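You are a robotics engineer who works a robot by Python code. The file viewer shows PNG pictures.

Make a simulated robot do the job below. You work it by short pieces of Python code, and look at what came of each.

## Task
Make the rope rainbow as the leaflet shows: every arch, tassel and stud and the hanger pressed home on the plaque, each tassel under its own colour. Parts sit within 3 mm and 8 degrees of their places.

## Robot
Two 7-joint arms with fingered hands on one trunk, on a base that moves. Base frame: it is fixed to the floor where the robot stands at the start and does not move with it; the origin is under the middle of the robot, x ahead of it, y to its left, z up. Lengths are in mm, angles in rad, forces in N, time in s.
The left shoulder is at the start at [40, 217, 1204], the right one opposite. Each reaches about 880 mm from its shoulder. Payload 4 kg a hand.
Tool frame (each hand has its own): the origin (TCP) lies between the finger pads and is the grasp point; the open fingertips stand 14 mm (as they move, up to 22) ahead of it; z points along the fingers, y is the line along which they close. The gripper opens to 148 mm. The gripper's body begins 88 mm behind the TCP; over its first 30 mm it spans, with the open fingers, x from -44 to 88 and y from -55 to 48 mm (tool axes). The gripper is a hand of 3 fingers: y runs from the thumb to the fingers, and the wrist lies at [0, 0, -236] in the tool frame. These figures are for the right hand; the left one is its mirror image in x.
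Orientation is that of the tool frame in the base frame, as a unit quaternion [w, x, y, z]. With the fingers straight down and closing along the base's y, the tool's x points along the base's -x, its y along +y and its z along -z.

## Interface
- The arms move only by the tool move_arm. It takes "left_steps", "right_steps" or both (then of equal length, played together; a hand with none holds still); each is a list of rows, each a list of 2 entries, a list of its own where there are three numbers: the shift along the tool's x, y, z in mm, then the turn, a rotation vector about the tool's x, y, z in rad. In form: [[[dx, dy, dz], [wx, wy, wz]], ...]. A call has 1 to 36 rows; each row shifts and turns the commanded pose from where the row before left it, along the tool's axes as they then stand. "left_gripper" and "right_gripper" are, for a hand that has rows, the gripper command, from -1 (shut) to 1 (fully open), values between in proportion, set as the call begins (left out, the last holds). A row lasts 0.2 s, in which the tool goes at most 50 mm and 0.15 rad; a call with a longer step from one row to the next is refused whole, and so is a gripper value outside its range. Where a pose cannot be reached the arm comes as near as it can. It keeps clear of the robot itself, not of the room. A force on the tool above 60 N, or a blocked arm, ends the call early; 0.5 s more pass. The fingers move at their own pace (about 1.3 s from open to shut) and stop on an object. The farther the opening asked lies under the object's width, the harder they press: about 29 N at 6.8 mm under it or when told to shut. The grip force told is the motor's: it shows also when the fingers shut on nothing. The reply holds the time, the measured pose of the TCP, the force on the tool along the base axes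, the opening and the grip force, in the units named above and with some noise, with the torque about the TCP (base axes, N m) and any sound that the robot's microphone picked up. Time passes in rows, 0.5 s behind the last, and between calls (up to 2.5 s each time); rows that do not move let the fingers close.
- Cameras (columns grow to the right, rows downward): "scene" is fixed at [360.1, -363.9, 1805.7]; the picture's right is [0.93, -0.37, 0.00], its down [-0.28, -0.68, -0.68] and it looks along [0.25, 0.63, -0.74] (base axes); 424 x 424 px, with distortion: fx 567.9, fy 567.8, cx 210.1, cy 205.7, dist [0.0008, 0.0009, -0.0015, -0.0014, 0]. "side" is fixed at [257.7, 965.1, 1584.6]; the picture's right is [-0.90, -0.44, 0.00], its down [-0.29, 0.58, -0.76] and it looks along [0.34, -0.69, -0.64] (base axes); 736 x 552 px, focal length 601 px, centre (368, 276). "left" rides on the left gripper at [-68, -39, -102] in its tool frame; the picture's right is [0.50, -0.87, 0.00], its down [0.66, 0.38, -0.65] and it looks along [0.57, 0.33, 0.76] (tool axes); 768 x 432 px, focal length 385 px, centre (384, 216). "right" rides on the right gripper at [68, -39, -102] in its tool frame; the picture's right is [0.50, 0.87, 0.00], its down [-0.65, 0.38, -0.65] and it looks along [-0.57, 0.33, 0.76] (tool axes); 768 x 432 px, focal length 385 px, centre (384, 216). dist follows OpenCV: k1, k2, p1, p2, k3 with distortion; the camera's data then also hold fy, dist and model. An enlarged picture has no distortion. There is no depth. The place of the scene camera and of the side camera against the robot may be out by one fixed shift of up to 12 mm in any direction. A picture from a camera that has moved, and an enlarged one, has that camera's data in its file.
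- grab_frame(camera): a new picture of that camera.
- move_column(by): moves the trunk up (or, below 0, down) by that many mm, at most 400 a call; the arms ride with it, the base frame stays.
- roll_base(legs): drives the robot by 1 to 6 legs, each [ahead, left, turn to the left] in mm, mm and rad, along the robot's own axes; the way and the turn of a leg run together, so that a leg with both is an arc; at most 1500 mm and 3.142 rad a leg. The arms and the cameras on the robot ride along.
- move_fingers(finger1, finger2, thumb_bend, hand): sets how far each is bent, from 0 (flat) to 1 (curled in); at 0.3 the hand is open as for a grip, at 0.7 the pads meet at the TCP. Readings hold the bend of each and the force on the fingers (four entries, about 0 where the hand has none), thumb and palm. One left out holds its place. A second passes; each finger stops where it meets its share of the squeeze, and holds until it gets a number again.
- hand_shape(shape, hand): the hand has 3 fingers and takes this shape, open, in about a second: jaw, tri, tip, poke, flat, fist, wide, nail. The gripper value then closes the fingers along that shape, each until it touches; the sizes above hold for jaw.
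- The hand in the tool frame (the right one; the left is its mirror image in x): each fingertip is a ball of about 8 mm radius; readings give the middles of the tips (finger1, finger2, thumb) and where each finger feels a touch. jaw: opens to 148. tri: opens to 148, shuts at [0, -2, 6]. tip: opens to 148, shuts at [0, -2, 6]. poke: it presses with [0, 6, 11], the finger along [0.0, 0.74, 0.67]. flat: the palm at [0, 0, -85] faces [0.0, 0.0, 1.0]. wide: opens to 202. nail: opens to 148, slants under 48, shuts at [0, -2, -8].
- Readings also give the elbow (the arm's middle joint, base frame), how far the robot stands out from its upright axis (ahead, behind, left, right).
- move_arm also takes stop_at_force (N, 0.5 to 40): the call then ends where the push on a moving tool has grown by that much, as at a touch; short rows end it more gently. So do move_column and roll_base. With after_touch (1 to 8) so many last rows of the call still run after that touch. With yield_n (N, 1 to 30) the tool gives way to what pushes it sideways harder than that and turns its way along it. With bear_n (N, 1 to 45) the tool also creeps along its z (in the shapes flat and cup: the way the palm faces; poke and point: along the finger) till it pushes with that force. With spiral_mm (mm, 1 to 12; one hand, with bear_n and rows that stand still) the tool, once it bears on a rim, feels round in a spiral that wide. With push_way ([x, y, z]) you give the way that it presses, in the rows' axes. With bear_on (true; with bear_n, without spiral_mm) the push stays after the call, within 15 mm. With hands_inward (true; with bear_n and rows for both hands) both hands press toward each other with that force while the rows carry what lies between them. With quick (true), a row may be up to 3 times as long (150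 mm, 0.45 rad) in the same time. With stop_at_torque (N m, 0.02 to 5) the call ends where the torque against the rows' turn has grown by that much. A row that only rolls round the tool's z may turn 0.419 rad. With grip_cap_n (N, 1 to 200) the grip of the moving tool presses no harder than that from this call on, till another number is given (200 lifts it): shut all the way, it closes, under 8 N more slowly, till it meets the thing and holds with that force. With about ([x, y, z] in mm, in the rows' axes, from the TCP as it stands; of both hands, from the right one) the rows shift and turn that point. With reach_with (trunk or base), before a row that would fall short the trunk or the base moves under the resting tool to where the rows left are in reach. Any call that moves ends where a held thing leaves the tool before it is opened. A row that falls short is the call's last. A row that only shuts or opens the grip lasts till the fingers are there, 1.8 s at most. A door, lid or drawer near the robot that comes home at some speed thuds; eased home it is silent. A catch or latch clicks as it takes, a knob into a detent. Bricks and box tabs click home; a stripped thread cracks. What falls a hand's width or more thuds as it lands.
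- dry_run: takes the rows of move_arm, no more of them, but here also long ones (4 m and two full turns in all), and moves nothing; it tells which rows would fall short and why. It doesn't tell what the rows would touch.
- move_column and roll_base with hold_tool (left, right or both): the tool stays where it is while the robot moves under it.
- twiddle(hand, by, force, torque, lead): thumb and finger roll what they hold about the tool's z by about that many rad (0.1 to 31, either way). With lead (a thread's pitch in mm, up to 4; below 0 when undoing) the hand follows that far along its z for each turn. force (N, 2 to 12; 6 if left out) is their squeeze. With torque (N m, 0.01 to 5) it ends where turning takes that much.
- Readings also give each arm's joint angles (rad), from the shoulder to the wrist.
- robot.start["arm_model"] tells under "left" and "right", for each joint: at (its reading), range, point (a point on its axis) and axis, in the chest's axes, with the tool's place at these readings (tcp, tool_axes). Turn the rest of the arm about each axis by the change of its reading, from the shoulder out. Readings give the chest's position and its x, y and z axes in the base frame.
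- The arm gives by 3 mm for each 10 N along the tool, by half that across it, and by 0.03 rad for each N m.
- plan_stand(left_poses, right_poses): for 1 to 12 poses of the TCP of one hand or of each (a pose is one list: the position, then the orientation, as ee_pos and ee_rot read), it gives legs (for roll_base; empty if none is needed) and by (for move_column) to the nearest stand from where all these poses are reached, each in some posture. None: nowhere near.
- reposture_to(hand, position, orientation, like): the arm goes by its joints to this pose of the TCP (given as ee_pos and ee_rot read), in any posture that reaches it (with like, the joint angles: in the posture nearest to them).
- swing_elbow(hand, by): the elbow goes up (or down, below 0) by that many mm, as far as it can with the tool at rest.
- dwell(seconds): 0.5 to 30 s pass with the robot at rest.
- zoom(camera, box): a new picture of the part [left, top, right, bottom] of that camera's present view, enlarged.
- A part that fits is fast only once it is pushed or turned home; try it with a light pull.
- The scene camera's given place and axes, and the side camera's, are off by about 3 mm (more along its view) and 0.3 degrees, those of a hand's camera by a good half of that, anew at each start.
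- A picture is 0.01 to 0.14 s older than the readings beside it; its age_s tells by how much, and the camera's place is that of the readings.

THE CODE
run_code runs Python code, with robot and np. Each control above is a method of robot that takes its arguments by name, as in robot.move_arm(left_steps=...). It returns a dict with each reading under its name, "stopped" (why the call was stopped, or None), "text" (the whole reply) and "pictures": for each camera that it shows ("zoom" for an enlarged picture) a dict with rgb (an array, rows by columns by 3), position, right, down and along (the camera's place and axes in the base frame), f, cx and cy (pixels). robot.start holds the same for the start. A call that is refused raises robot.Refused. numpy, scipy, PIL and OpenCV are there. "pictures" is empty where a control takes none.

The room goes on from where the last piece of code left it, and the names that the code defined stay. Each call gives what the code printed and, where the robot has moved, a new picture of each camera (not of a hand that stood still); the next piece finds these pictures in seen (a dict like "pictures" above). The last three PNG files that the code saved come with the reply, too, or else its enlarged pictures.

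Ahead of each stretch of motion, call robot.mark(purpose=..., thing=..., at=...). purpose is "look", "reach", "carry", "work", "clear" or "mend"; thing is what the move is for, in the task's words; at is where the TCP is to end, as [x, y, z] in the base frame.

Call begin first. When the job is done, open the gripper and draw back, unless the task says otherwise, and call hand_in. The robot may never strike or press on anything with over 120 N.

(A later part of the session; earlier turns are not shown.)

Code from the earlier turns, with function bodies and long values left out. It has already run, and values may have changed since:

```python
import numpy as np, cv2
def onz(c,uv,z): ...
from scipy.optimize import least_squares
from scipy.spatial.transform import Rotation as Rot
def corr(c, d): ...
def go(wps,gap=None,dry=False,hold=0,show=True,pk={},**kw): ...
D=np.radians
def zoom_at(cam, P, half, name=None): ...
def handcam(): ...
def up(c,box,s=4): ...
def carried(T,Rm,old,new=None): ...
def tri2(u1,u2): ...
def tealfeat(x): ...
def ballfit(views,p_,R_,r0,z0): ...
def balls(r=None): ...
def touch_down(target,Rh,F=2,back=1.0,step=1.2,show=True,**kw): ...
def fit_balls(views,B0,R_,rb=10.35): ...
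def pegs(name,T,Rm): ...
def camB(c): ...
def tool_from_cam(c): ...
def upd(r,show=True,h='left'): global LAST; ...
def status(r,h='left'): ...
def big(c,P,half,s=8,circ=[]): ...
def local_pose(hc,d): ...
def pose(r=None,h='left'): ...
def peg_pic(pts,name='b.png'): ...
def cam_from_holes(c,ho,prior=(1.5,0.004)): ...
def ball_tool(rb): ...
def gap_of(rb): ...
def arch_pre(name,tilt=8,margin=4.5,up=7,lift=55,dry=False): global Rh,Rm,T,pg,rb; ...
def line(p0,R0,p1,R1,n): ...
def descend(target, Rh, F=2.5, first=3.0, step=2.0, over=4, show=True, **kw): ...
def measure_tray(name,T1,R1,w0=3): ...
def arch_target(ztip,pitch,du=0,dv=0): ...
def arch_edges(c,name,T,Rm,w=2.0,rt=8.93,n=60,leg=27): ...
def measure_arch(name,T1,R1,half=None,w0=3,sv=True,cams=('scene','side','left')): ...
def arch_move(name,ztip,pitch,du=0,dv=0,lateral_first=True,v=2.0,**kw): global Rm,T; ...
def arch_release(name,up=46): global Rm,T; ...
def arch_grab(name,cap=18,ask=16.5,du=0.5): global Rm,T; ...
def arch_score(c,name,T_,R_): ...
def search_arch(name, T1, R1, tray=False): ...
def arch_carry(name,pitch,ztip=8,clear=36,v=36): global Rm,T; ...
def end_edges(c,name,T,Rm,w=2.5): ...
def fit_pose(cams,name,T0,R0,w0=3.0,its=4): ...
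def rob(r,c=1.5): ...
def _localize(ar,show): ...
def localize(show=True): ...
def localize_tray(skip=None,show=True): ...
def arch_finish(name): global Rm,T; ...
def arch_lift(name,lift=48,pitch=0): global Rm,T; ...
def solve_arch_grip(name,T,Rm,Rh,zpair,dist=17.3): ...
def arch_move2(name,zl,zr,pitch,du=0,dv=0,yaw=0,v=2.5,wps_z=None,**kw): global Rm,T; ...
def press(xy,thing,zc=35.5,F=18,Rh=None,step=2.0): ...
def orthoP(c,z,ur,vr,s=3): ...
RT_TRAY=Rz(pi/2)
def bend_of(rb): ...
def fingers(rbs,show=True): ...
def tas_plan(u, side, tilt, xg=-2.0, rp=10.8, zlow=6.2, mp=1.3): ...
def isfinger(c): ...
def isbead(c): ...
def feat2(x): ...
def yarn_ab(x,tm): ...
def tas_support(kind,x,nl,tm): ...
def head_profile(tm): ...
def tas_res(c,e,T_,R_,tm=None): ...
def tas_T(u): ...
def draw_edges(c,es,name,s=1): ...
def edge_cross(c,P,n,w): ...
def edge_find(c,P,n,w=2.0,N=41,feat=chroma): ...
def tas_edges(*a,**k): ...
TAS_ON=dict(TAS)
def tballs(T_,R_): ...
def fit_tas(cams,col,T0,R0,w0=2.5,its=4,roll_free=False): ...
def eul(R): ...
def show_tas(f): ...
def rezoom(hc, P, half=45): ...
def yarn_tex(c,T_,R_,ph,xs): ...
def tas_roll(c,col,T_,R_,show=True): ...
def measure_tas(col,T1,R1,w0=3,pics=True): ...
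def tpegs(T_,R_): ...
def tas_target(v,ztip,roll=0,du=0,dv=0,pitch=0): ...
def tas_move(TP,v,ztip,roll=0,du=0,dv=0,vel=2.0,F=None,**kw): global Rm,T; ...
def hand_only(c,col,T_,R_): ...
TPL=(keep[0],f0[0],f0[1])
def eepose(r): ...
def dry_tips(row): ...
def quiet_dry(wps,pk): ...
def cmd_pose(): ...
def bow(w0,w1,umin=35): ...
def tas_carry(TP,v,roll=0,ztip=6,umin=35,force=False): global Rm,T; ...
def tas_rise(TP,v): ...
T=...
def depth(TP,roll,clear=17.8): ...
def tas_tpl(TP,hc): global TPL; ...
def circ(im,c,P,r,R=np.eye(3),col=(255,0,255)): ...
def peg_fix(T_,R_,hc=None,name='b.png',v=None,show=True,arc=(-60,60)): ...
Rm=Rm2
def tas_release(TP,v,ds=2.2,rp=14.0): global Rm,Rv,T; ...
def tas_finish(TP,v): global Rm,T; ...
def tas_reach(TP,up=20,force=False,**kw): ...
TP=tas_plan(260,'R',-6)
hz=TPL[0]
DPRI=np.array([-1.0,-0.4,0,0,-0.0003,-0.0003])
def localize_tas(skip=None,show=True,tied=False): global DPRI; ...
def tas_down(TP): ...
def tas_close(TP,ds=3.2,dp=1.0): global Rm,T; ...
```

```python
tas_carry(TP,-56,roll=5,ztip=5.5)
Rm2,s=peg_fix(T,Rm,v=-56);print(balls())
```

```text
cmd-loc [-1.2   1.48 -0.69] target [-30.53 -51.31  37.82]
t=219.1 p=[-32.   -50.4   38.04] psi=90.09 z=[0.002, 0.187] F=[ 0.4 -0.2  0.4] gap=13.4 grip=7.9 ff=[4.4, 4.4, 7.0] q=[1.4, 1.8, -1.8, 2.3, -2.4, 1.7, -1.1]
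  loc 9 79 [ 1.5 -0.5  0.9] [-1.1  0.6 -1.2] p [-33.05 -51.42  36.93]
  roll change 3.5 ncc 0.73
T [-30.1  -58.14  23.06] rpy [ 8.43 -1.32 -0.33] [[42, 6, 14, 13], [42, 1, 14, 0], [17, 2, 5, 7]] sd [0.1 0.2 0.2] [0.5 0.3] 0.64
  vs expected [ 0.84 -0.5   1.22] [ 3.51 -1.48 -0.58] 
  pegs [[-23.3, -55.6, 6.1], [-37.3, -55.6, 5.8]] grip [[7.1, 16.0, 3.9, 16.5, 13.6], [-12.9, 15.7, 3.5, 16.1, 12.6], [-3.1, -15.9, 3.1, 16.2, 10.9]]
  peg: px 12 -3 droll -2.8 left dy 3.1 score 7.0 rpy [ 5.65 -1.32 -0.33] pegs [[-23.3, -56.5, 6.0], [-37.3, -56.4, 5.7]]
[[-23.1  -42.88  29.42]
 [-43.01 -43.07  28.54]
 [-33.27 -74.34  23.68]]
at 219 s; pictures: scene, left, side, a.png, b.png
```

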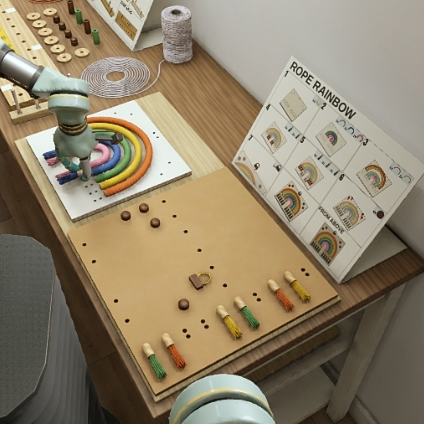

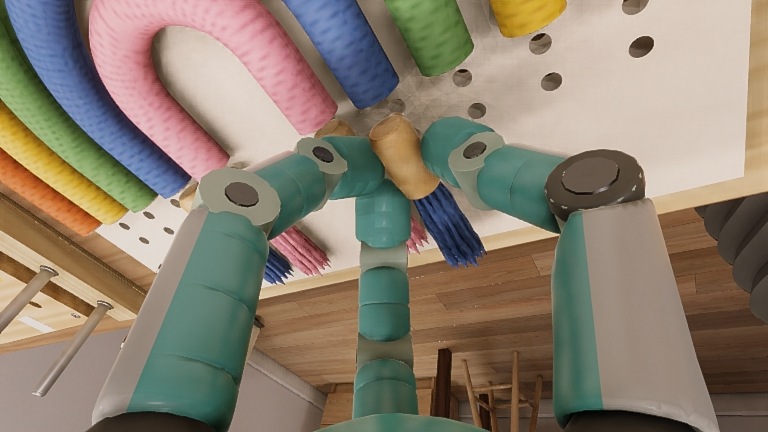

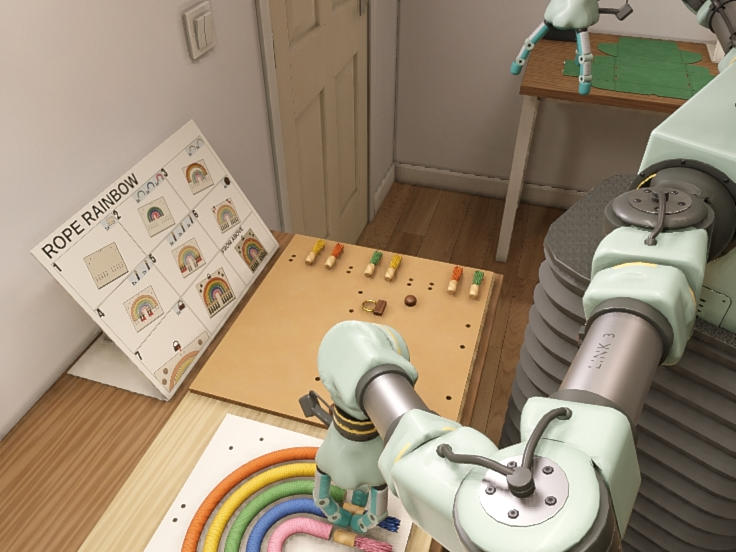

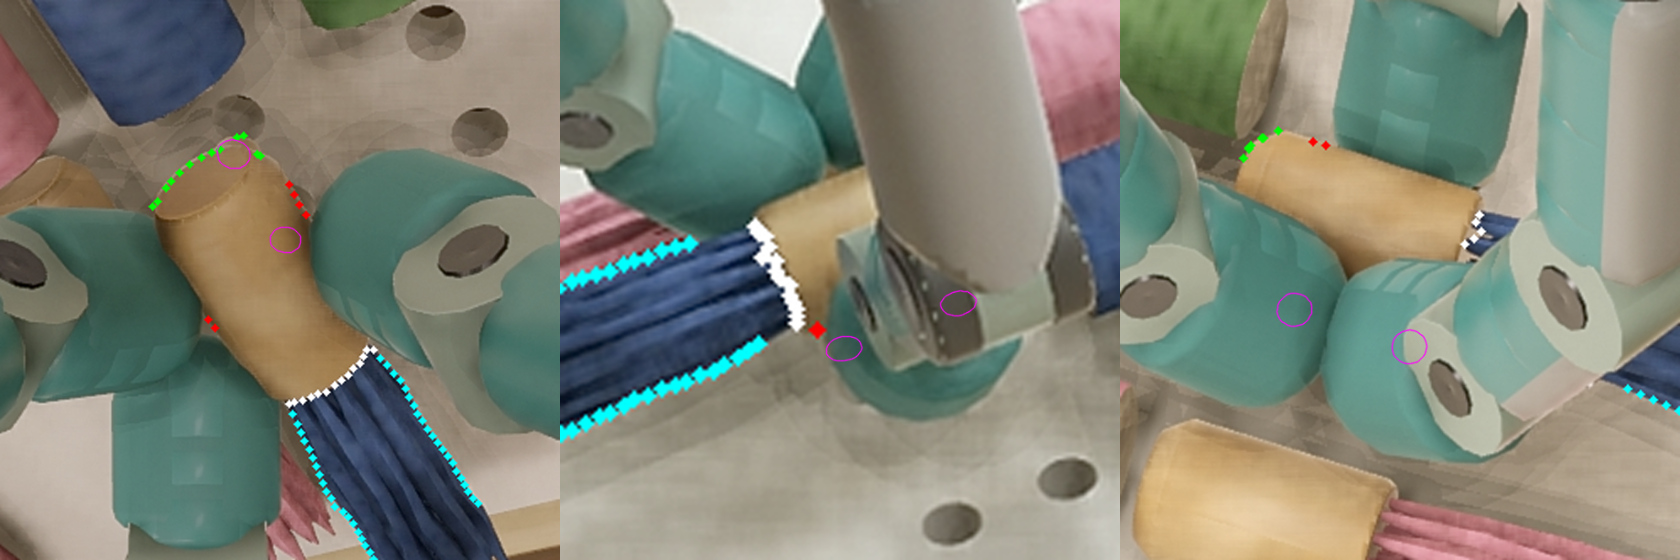

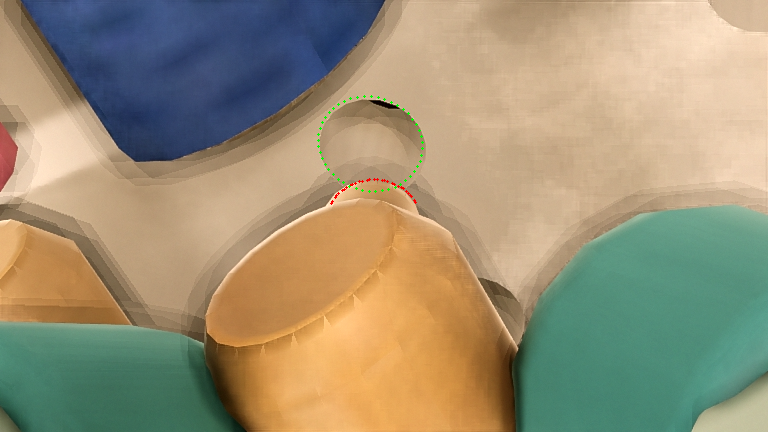

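```python
Rm=Rm2
tas_move(TP,-56,-4.2,roll=6.5,F=2.5,vel=2.0);print(balls())
```

```text
move [ 1.98 -0.04 -9.91] [0.85 1.31 0.34]
t=221.1 p=[-30.49 -52.13  30.44] psi=90.00 z=[-0.018, 0.203] F=[ 0.7 -0.  -0.3] gap=13.6 grip=6.1 ff=[3.2, 3.4, 5.1] q=[1.4, 1.8, -1.8, 2.3, -2.4, 1.7, -1.1]
   >> stopped in row 6 (left hand): the force on the tool changed by as much as was asked; the commanded pose now lies on the row's line, as far along as the tool got
  loc 6 91 [ 0.2 -0.6  0.8] [-0.8 -0.4  0.4] p [-30.74 -51.94  29.51]
  roll change 7.5 ncc 0.75
T [-28.16 -59.61  14.9 ] rpy [14.04  0.77  0.1 ] [[42, 6, 14, 13], [41, 2, 13, 0], [18, 2, 5, 7]] sd [0.1 0.2 0.2] [0.5 0.3] 0.67
  vs expected [-0.09 -1.17 -0.58] [7.51 0.87 0.42] 
  pegs [[-22.0, -55.4, -2.0], [-36.0, -55.4, -1.8]] grip [[7.2, 16.3, 3.0, 16.5, 10.5], [-12.3, 16.0, 1.6, 16.1, 5.8], [-2.8, -17.2, 3.2, 17.5, 10.6]]
[[-20.85 -44.55  21.67]
 [-40.39 -44.5   20.52]
 [-30.95 -77.08  13.87]]
at 221 s; pictures: scene, left, side, a.png
```

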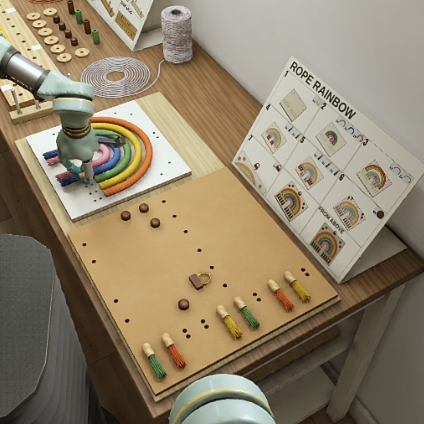

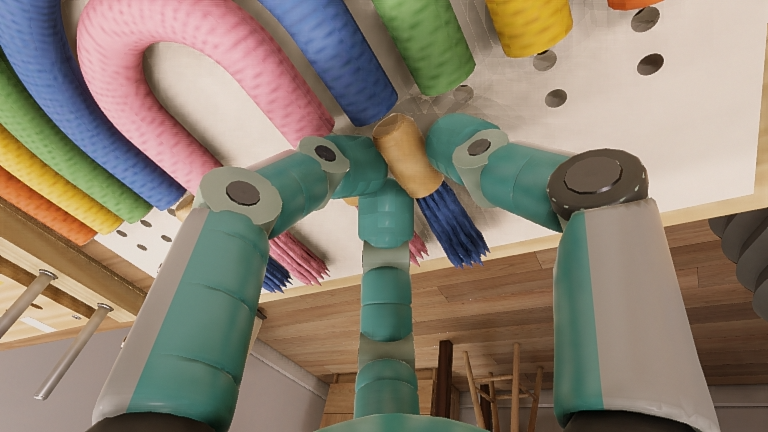

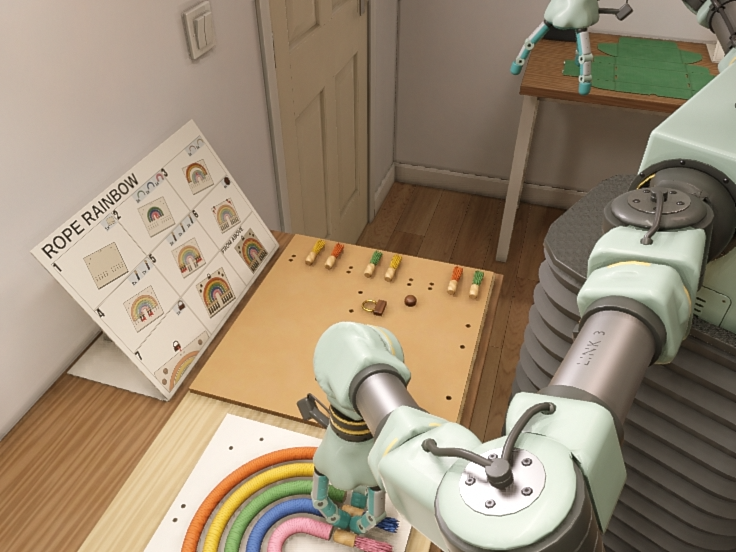

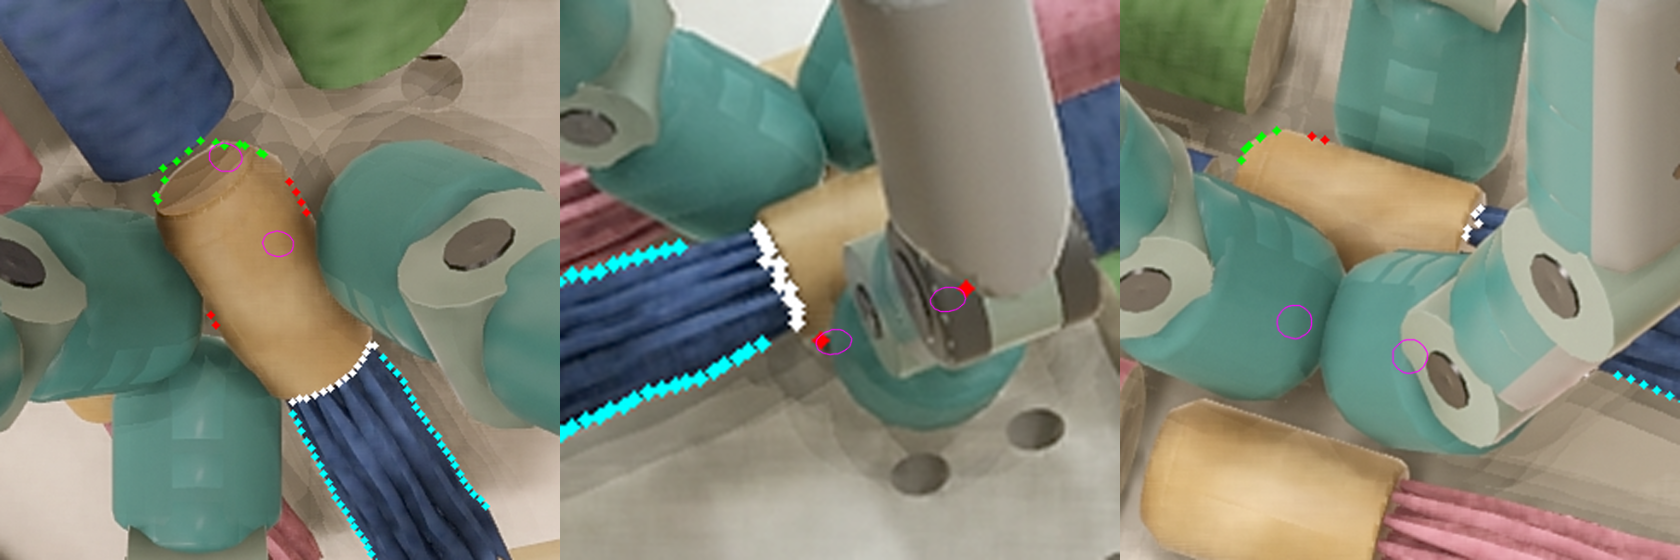

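```python
Rm=Rm@Rot.from_rotvec([D(-2.8),0,0]).as_matrix()
tas_move(TP,-56,-4.3,roll=8.5,dv=0.3,F=3,vel=1.5);print(balls())
```

```text
move [-0.42  2.05 -2.51] [-2.74 -0.77 -0.08]
t=222.1 p=[-29.56 -49.29  27.76] psi=90.05 z=[-0.006, 0.16] F=[-1.1 -0.8  0.7] gap=13.5 grip=7.9 ff=[4.2, 4.5, 6.7] q=[1.4, 1.8, -1.8, 2.3, -2.4, 1.6, -1.1]
  loc 7 95 [ 1.  -0.6  0.6] [-0.6  1.1  0. ] p [-30.14 -50.1   26.86]
  roll change -1.0 ncc 0.72
T [-27.88 -57.08  13.05] rpy [7.71 2.4  0.59] [[43, 3, 14, 14], [41, 2, 14, 0], [15, 2, 5, 7]] sd [0.1 0.2 0.3] [0.5 0.3] 0.6
  vs expected [-0.49  1.33  0.43] [-0.99  2.28  0.5 ] 
  pegs [[-22.2, -54.7, -4.3], [-36.2, -54.8, -3.8]] grip [[7.1, 15.5, 4.6, 16.2, 16.4], [-11.6, 15.4, 3.1, 15.7, 11.4], [-2.3, -16.1, 2.2, 16.2, 7.8]]
[[-20.65 -42.24  19.35]
 [-39.38 -42.36  18.66]
 [-29.97 -73.31  13.18]]
at 222 s; pictures: scene, side, a.png
```

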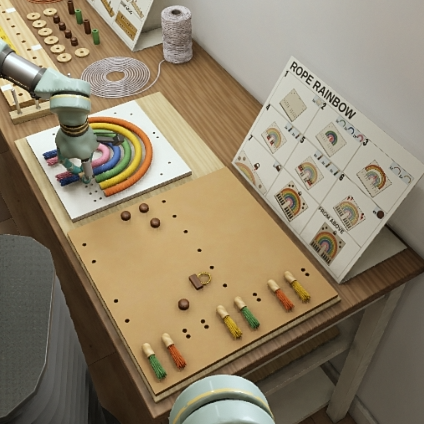

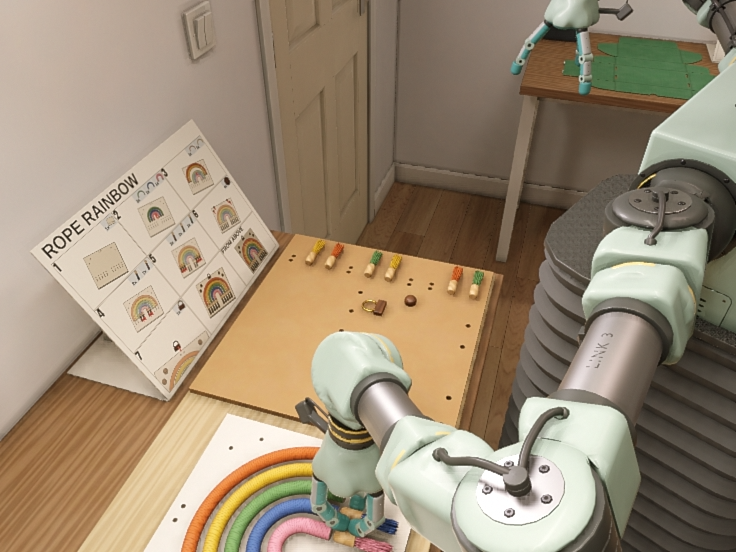

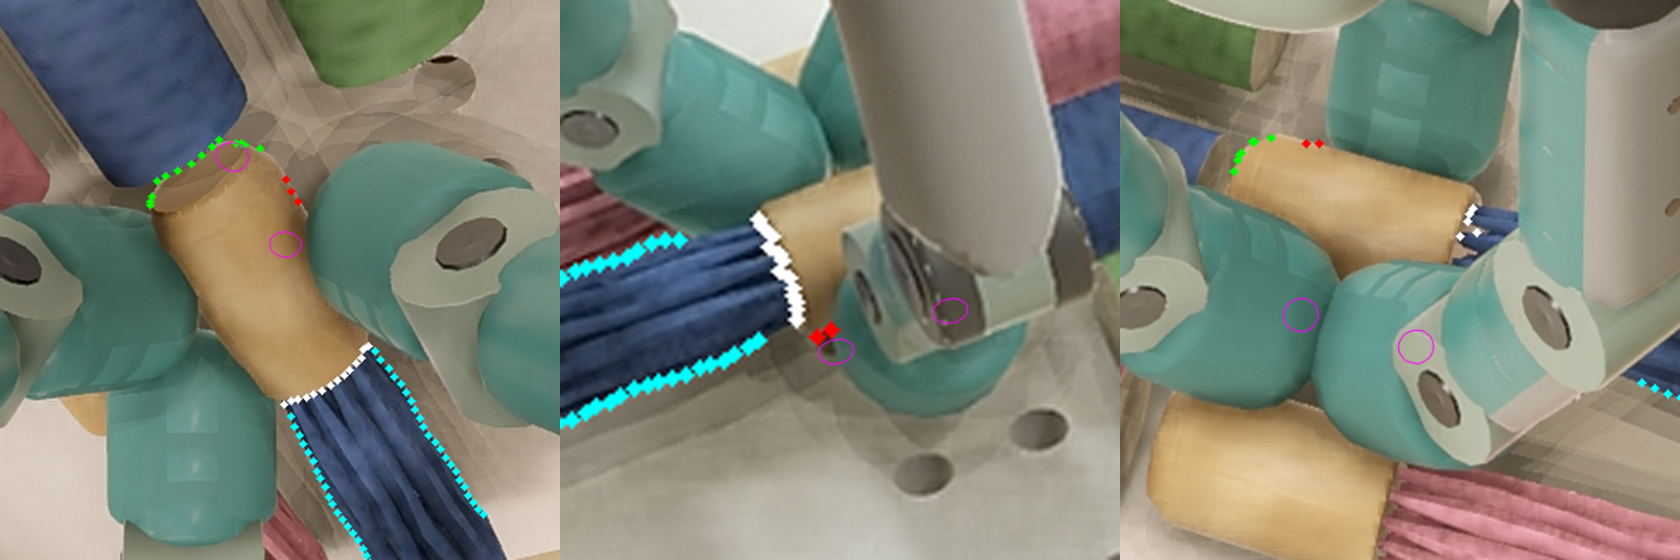

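```python
tas_release(TP,-56,ds=2.5,rp=13.5)
if T[2]<10 and abs(T[1]+56)<1.8: tas_finish(TP,-56)
```

```text
t=223.5 p=[-28.05 -50.48  26.4 ] psi=90.13 z=[-0.004, 0.16] F=[-0.2 -0.6  0.9] gap=17.7 grip=0.1 ff=[0.0, 0.0, 0.0] q=[1.4, 1.8, -1.8, 2.3, -2.4, 1.6, -1.1]
[[-7.3, 6.7, 5.7], [6.3, 4.7, 5.9], [0.2, -26.3, 5.7]]
  loc 5 102 [0.4 1.  0.4] [-1.  -0.6  0.3] p [-29.15 -50.26  26.85]
  roll change -1.0 ncc 0.77
T [-28.64 -56.14   7.85] rpy [2.86 0.22 0.81] [[43, 14, 14, 12], [44, 8, 13, 1], [22, 14, 0, 7]] sd [0.1 0.1 0.2] [0.4 0.2] 0.54
  vs expected [-0.45  0.4  -2.78] [-0.99 -0.99  0.58] 
  pegs [[-22.3, -55.2, -9.5], [-36.3, -55.4, -9.4]] grip [[9.8, 16.0, 10.5, 19.1, 33.1], [-9.6, 14.3, 10.0, 17.5, 35.1], [-1.0, -21.6, 6.2, 22.4, 16.1]]
t=225.2 p=[-30.65 -53.38  42.37] psi=90.08 z=[0.004, -0.005] F=[0.2 0.3 1.3] gap=17.4 grip=0.1 ff=[0.0, 0.0, 0.1] q=[1.4, 1.9, -1.8, 2.2, -2.2, 1.5, -1.3]
  loc 9 130 [-0.1  0.3  0.4] [-1.4  0.  -0.4] p [-31.14 -52.93  42.41]
  roll change 1.5 ncc 0.89
T [-28.85 -56.09   7.84] rpy [1.5  0.32 0.97] [[38, 17, 14, 15], [44, 10, 13, 0], [22, 9, 0, 0]] sd [0.2 0.1 0.2] [0.5 0.2] 0.55
  vs expected [-0.35 -0.09 -0.36] [1.5  0.32 0.97] 
  pegs [[-22.6, -55.5, -9.5], [-36.6, -55.8, -9.4]] grip [[10.6, 12.3, 24.0, 27.0, 62.8], [-15.6, 11.7, 24.6, 27.3, 64.5], [-2.5, -24.8, 25.9, 35.9, 46.3]]
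t=227.7 p=[-29.73 -53.54  33.76] psi=90.20 z=[-0.002, 0.006] F=[-0.1 -0.1  4.6] gap=0.0 grip=13.8 ff=[0.1, 0.0, 0.0] q=[1.4, 1.9, -1.8, 2.2, -2.2, 1.5, -1.2]
   >> heard: snap
   >> stopped in row 10 (left hand): the force on the tool changed by as much as was asked; the commanded pose now lies on the row's line, as far along as the tool got
SNAP True
at 228 s; pictures: scene, left, side, a.png
```

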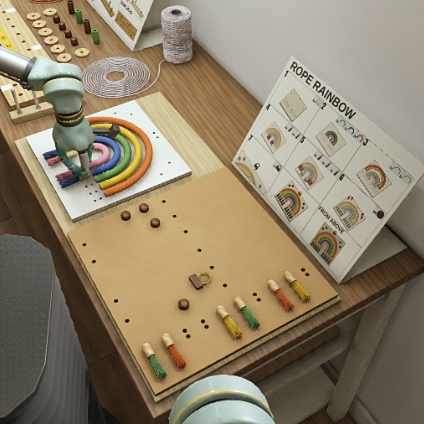

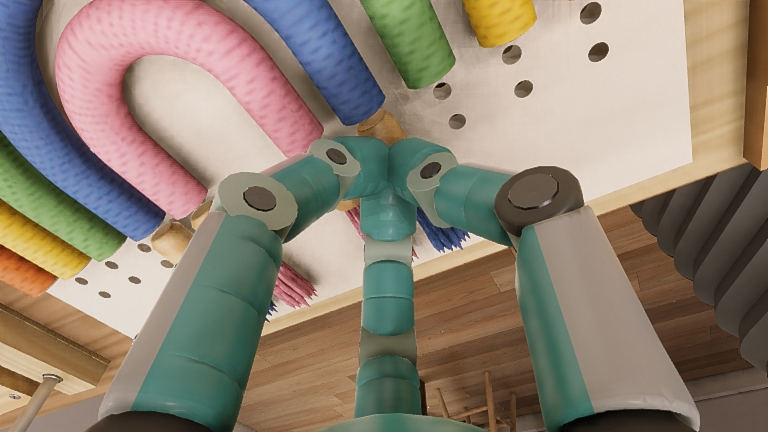

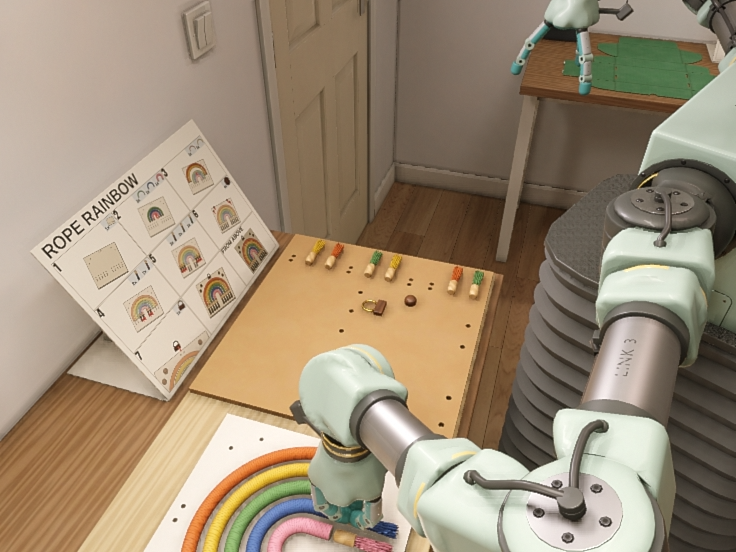

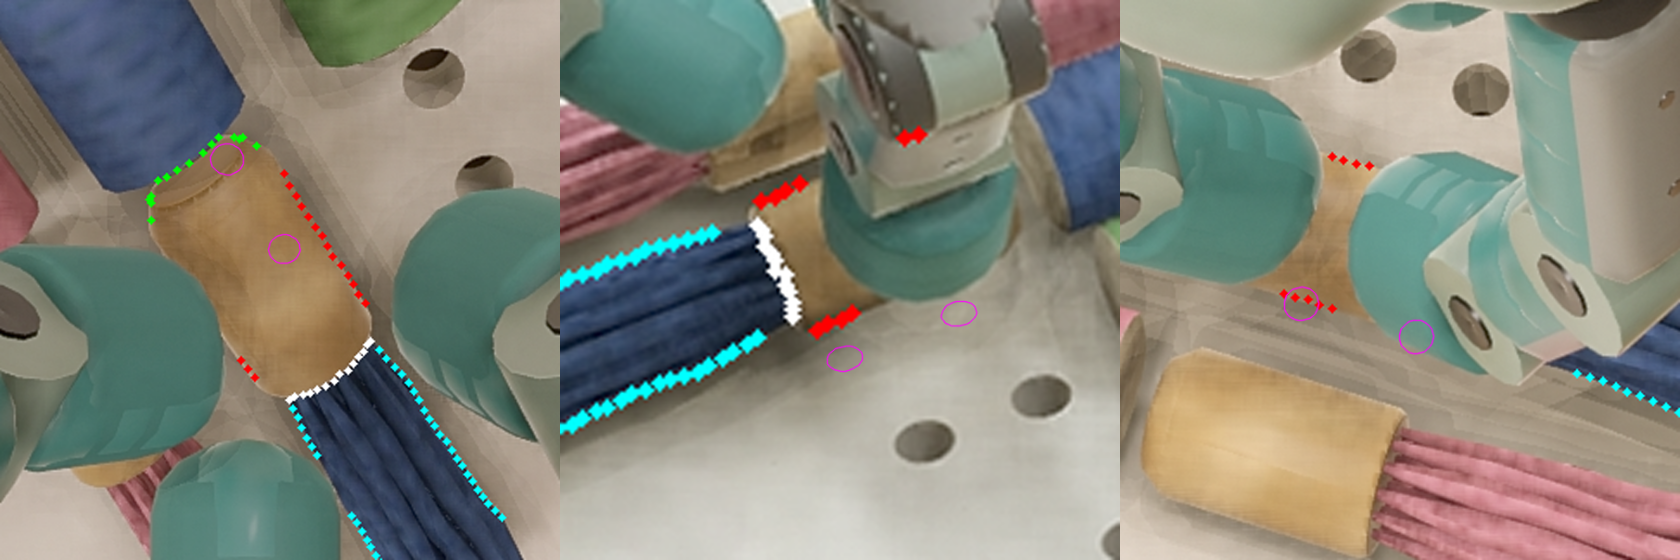

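```python
TP=tas_plan(-100,'L',-6);print(tas_reach(TP))
```

```text
t=233.9 p=[ -88.24 -541.29   38.76] psi=-120.12 z=[0.107, 0.0] F=[ 1.3  0.5 -0.4] gap=16.2 grip=0.0 ff=[0.1, 0.0, 0.0] q=[1.2, 0.3, -1.5, 2.2, -2.7, 2.2, 2.6]
[[-22.6, 12.6, 6.2], [7.6, 3.7, 5.8], [0.1, -8.9, 6.1]] [0.6, 0.69, 0.7]
  loc 92 [-1.2 -1.6 -0.5] [ 1.3 -1.4  0.4] p [ -89.79 -540.44   37.52]
  err [-0.31 -1.94 -1.21] [[-3.4, 17.8, 19.9, 26.7, 48.3], [-13.8, -17.5, 24.1, 29.8, 54.0], [6.6, -17.4, 23.8, 29.5, 53.8]]
T [ -99.9  -536.76    4.48] rpy [-0.01 -2.46 90.55] [[33, 22, 8, 14], [44, 18, 13, 6]] sd [0.1 0.1 0.3] [1.2 0.4] 0.56
True
at 235 s; pictures: scene, left, side, c.png
```

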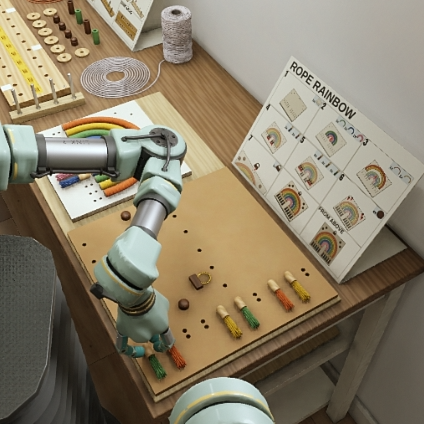

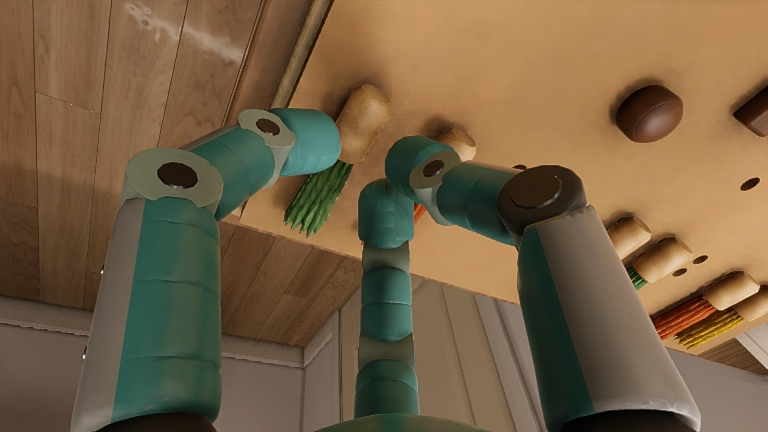

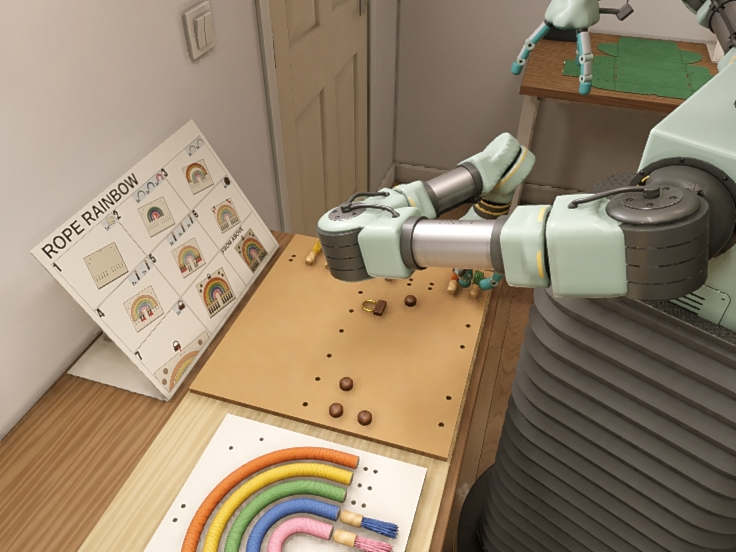

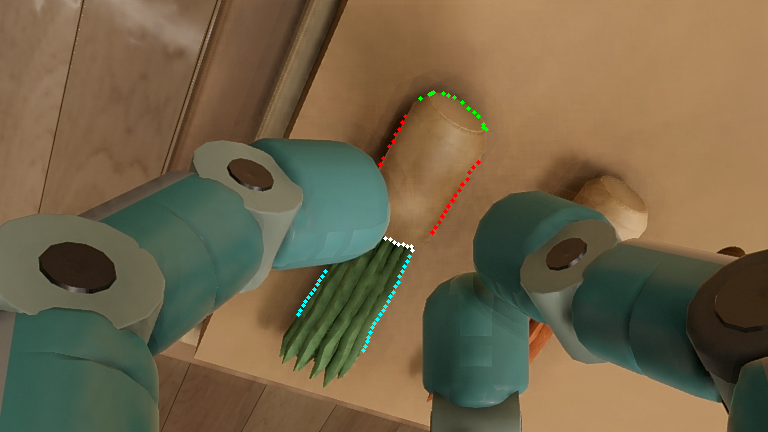

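```python
if tas_down(TP): tas_close(TP,ds=3.6)
```

```text
t=237.9 p=[ -88.52 -537.39   18.81] psi=-119.69 z=[0.105, 0.002] F=[0.6 0.5 3.1] gap=18.4 grip=1.9 ff=[3.3, 0.0, 0.0] q=[1.2, 0.4, -1.6, 2.2, -2.8, 2.2, 2.6]
   >> stopped in row 10 (left hand): the force on the tool changed by as much as was asked; the commanded pose now lies on the row's line, as far along as the tool got
  loc 111 [-0.8 -1.3 -0.4] [ 0.8 -0.8  0.5] p [ -89.84 -536.73   18.06]
[[-0.6, 19.2, -0.7, 19.2, -2.2], [-10.1, -17.5, 4.6, 18.1, 14.7], [10.3, -17.3, 4.3, 17.8, 14.1]] [[-22.8, 13.6, 15.2], None, None]
at 238 s; pictures: scene, left, side
```

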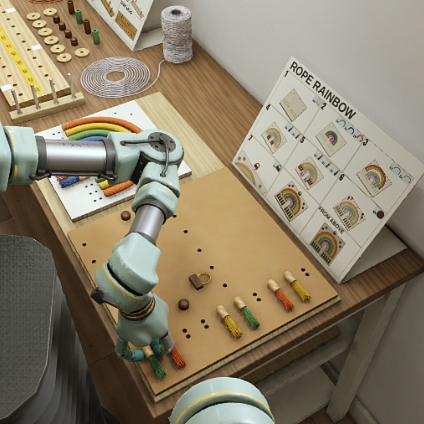

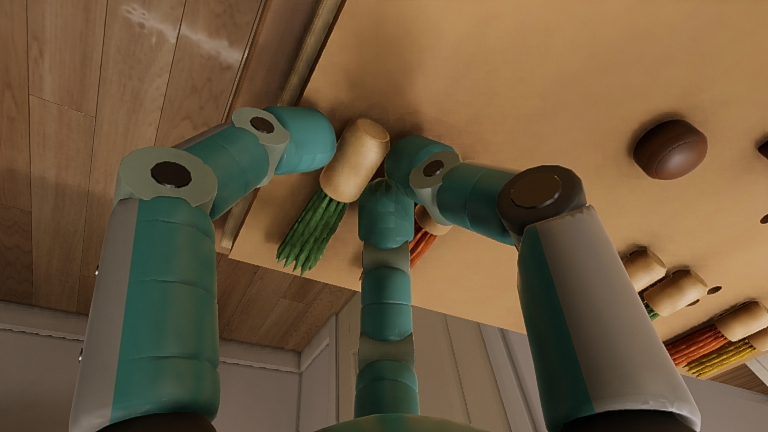

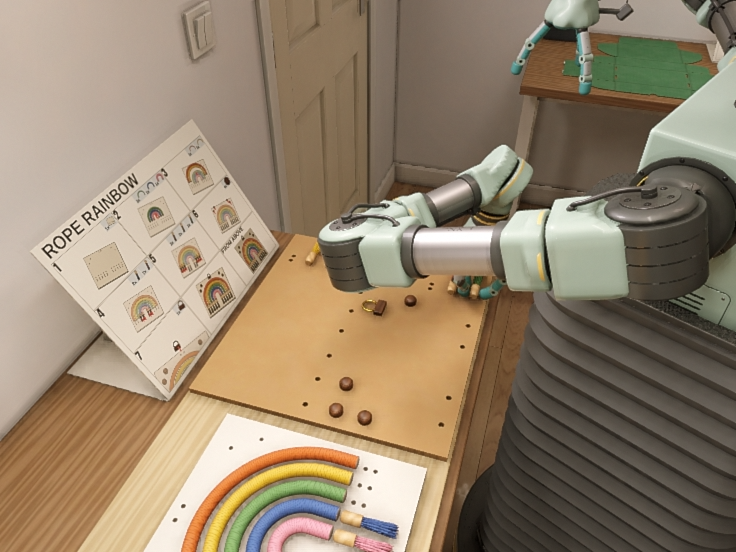

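```python
p,R=pose()
go([(p+[-0.3,-1.6,1.0],R)],pk=dict(v=2,acc=5,vend=2,vstart=2));localize_tas(tied=True);print(tballs(tas_T(-100),RT_TRAY))
if balls()[:,2].min()<7.6: tas_close(TP,ds=3.4)
```

```text
t=238.7 p=[ -89.03 -538.08   17.87] psi=-119.73 z=[0.107, 0.003] F=[-0.2  0.6  1.6] gap=20.4 grip=0.4 ff=[0.9, 0.0, 0.1] q=[1.2, 0.4, -1.6, 2.2, -2.8, 2.2, 2.6]
  loc 124 [-0.6 -0.8 -0.4] [ 0.1 -0.5  0.4] p [ -89.99 -537.65   17.52]
[[-1.2, 22.6, -0.3, 22.6, -0.7], [-11.0, -17.4, 4.1, 17.8, 13.2], [9.4, -17.2, 3.8, 17.6, 12.5]]
t=240.1 p=[ -88.17 -539.94   19.84] psi=-119.70 z=[0.103, 0.001] F=[-0.7 -0.1  2. ] gap=15.0 grip=2.0 ff=[3.4, 0.0, 1.6] q=[1.2, 0.4, -1.6, 2.2, -2.8, 2.2, 2.6]
[[-21.7, 12.7, 7.6], [8.6, 3.5, 7.6], [0.1, -7.8, 5.3]] [0.6, 0.69, 0.7] [[-19.3, 12.2, 13.0], None, [-1.9, -4.1, 7.1]]
  loc 27 [-0.9 -1.6 -0.6] [ 1.3 -0.8  0.3] p [ -89.8  -538.92   18.93]
  roll change -5.5 ncc 0.67
T [ -98.95 -538.21    3.56] rpy [-5.55  3.64 88.44] [[44, 16, 14, 15], [44, 9, 13, 4]] sd [0.2 0.2 0.4] [1.4 0.4] 0.45
[[-1.5, 17.8, 3.1, 18.0, 9.8], [-10.7, -18.3, 2.6, 18.4, 8.2], [8.8, -16.1, 6.3, 17.2, 21.3]]
at 240 s; pictures: scene, side, a.png, b.png
```

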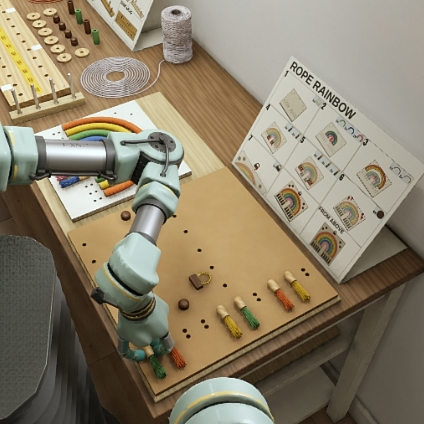

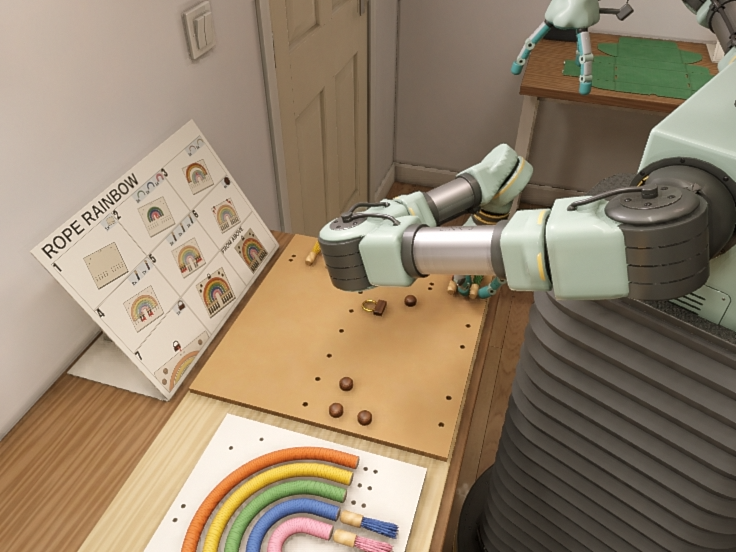

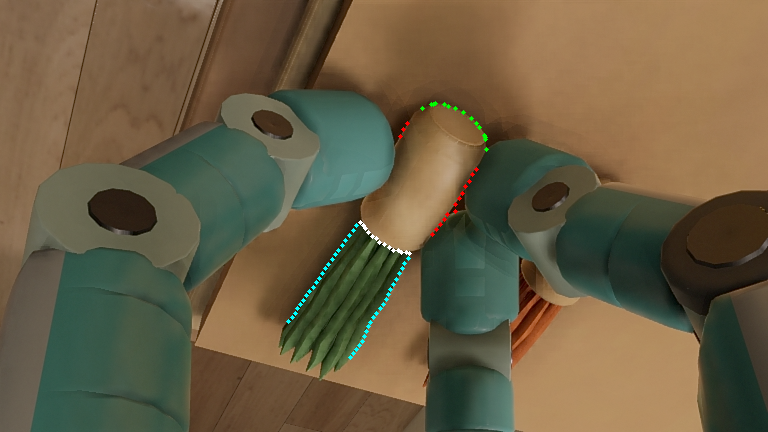

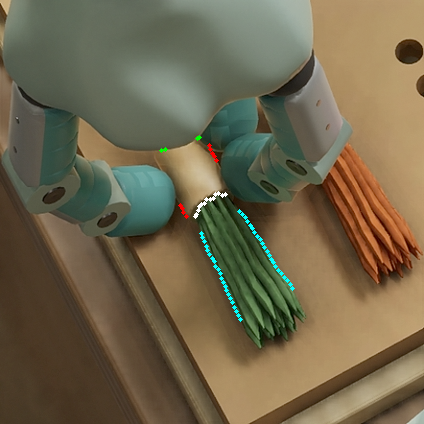

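```python
tas_close(TP,ds=4.2)
```

```text
t=241.0 p=[ -88.06 -539.68   19.33] psi=-119.70 z=[0.104, 0.002] F=[-0.6  0.2  1.4] gap=14.4 grip=4.2 ff=[3.7, 1.8, 2.4] q=[1.2, 0.4, -1.6, 2.2, -2.8, 2.2, 2.6]
[[-20.5, 12.3, 7.2], [7.3, 3.6, 6.5], [0.1, -7.8, 5.3]] [0.61, 0.7, 0.7] [[-15.7, 10.2, 8.8], [2.6, 5.3, 7.0], [-4.0, -3.9, 6.8]]
  loc 27 [-0.9 -1.6 -0.6] [ 1.3 -0.8  0.3] p [ -89.67 -538.68   18.44]
  roll change -4.0 ncc 0.65
T [ -98.32 -537.91    3.57] rpy [-4.02  3.71 89.38] [[44, 16, 14, 15], [44, 8, 11, 5]] sd [0.2 0.3 0.5] [1.9 0.6] 0.48
[[-1.5, 17.2, 2.5, 17.3, 8.4], [-10.5, -16.3, 3.7, 16.7, 12.9], [8.5, -15.5, 6.2, 16.7, 21.8]]
at 241 s; pictures: scene, side, a.png, b.png
```

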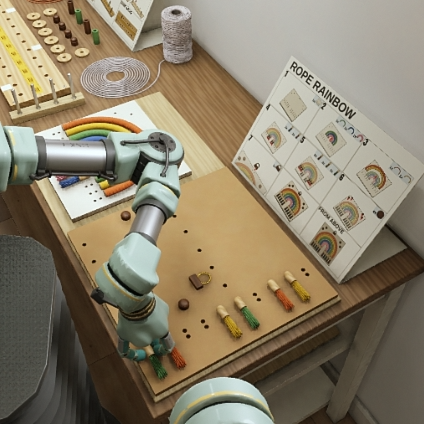

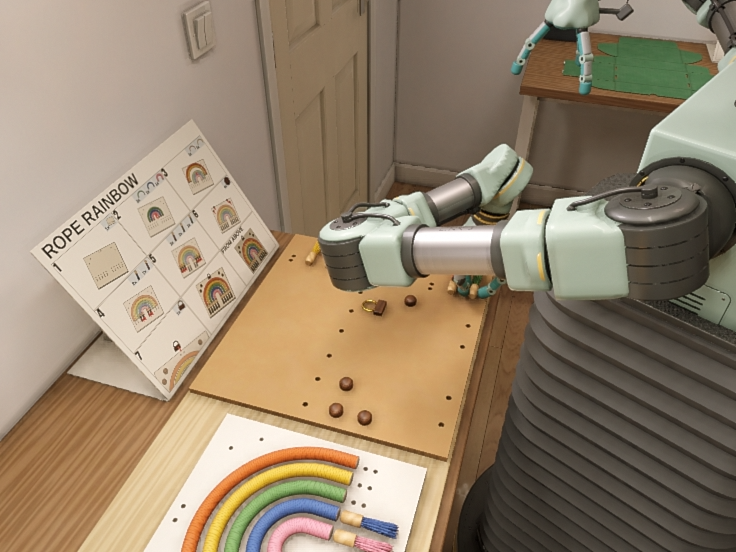

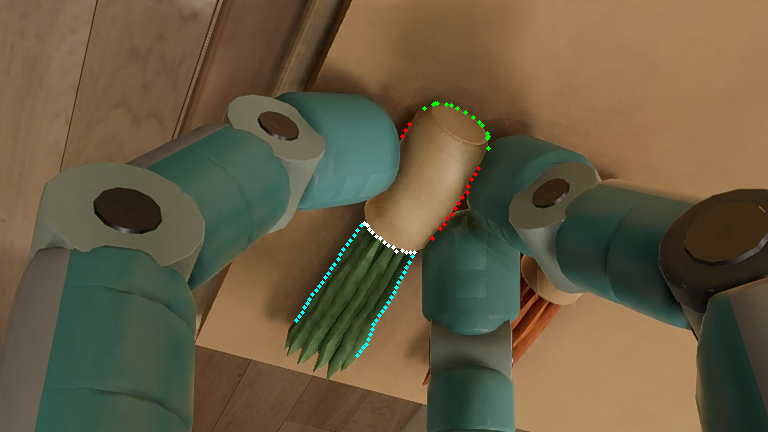

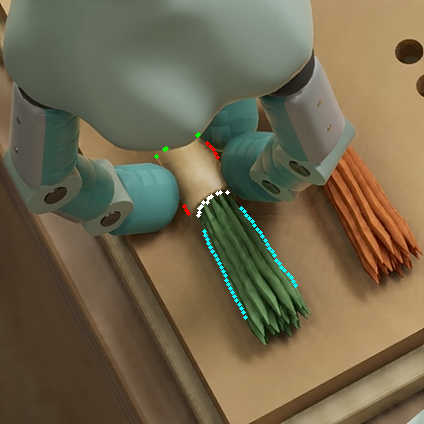

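```python
def flat_est():
    global T,Rm
    e=eul(Rm);Rm=Rot.from_euler('ZYX',[D((e[2]+90)/2),0,D(e[0]*0.6)]).as_matrix();T=np.array([T[0],T[1],(T[2]+2*4.6)/3])
flat_est()
tas_carry(TP,82,roll=-6.5,ztip=5.5)
Rm2,s=peg_fix(T,Rm,v=82);print(balls())
```

```text
cmd-loc [0.58 1.08 0.83] target [-29.12  76.34  37.45]
t=246.9 p=[-28.88  77.14  37.71] psi=151.07 z=[0.003, -0.172] F=[-0.2  0.1 -0.2] gap=14.4 grip=3.2 ff=[2.8, 1.7, 2.1] q=[1.2, 2.0, -1.7, 1.7, -1.6, 1.2, -0.9]
  loc 7 129 [-1.4 -0.1 -0.3] [-1.8 -0.1  1.1] p [-29.52  78.48  37.77]
  roll change -3.5 ncc 0.75
T [-28.45  86.31  22.61] rpy [-9.95  1.9   0.88] [[34, 7, 13, 14], [32, 0, 0, 0]] sd [0.4 0.3 0.7] [1.1 0.4] 0.3
  vs expected [ 0.41  0.2  -0.4 ] [-3.49  1.75  0.7 ] 
  pegs [[-22.6, 83.4, 5.4], [-36.6, 83.2, 5.8]] grip [[-1.5, 16.9, 2.8, 17.1, 9.5], [-11.1, -16.4, 3.2, 16.7, 11.2], [8.1, -16.0, 5.0, 16.8, 17.5]]
  peg: px -11 -5 droll 2.6 left dy 0.6 score 6.8 rpy [-7.37  1.9   0.88] pegs [[-22.6, 84.2, 5.3], [-36.6, 84.0, 5.7]]
[[-30.21 103.42  22.52]
 [-39.06  70.57  28.99]
 [-19.88  71.52  30.08]]
at 247 s; pictures: scene, left, side, a.png, b.png
```

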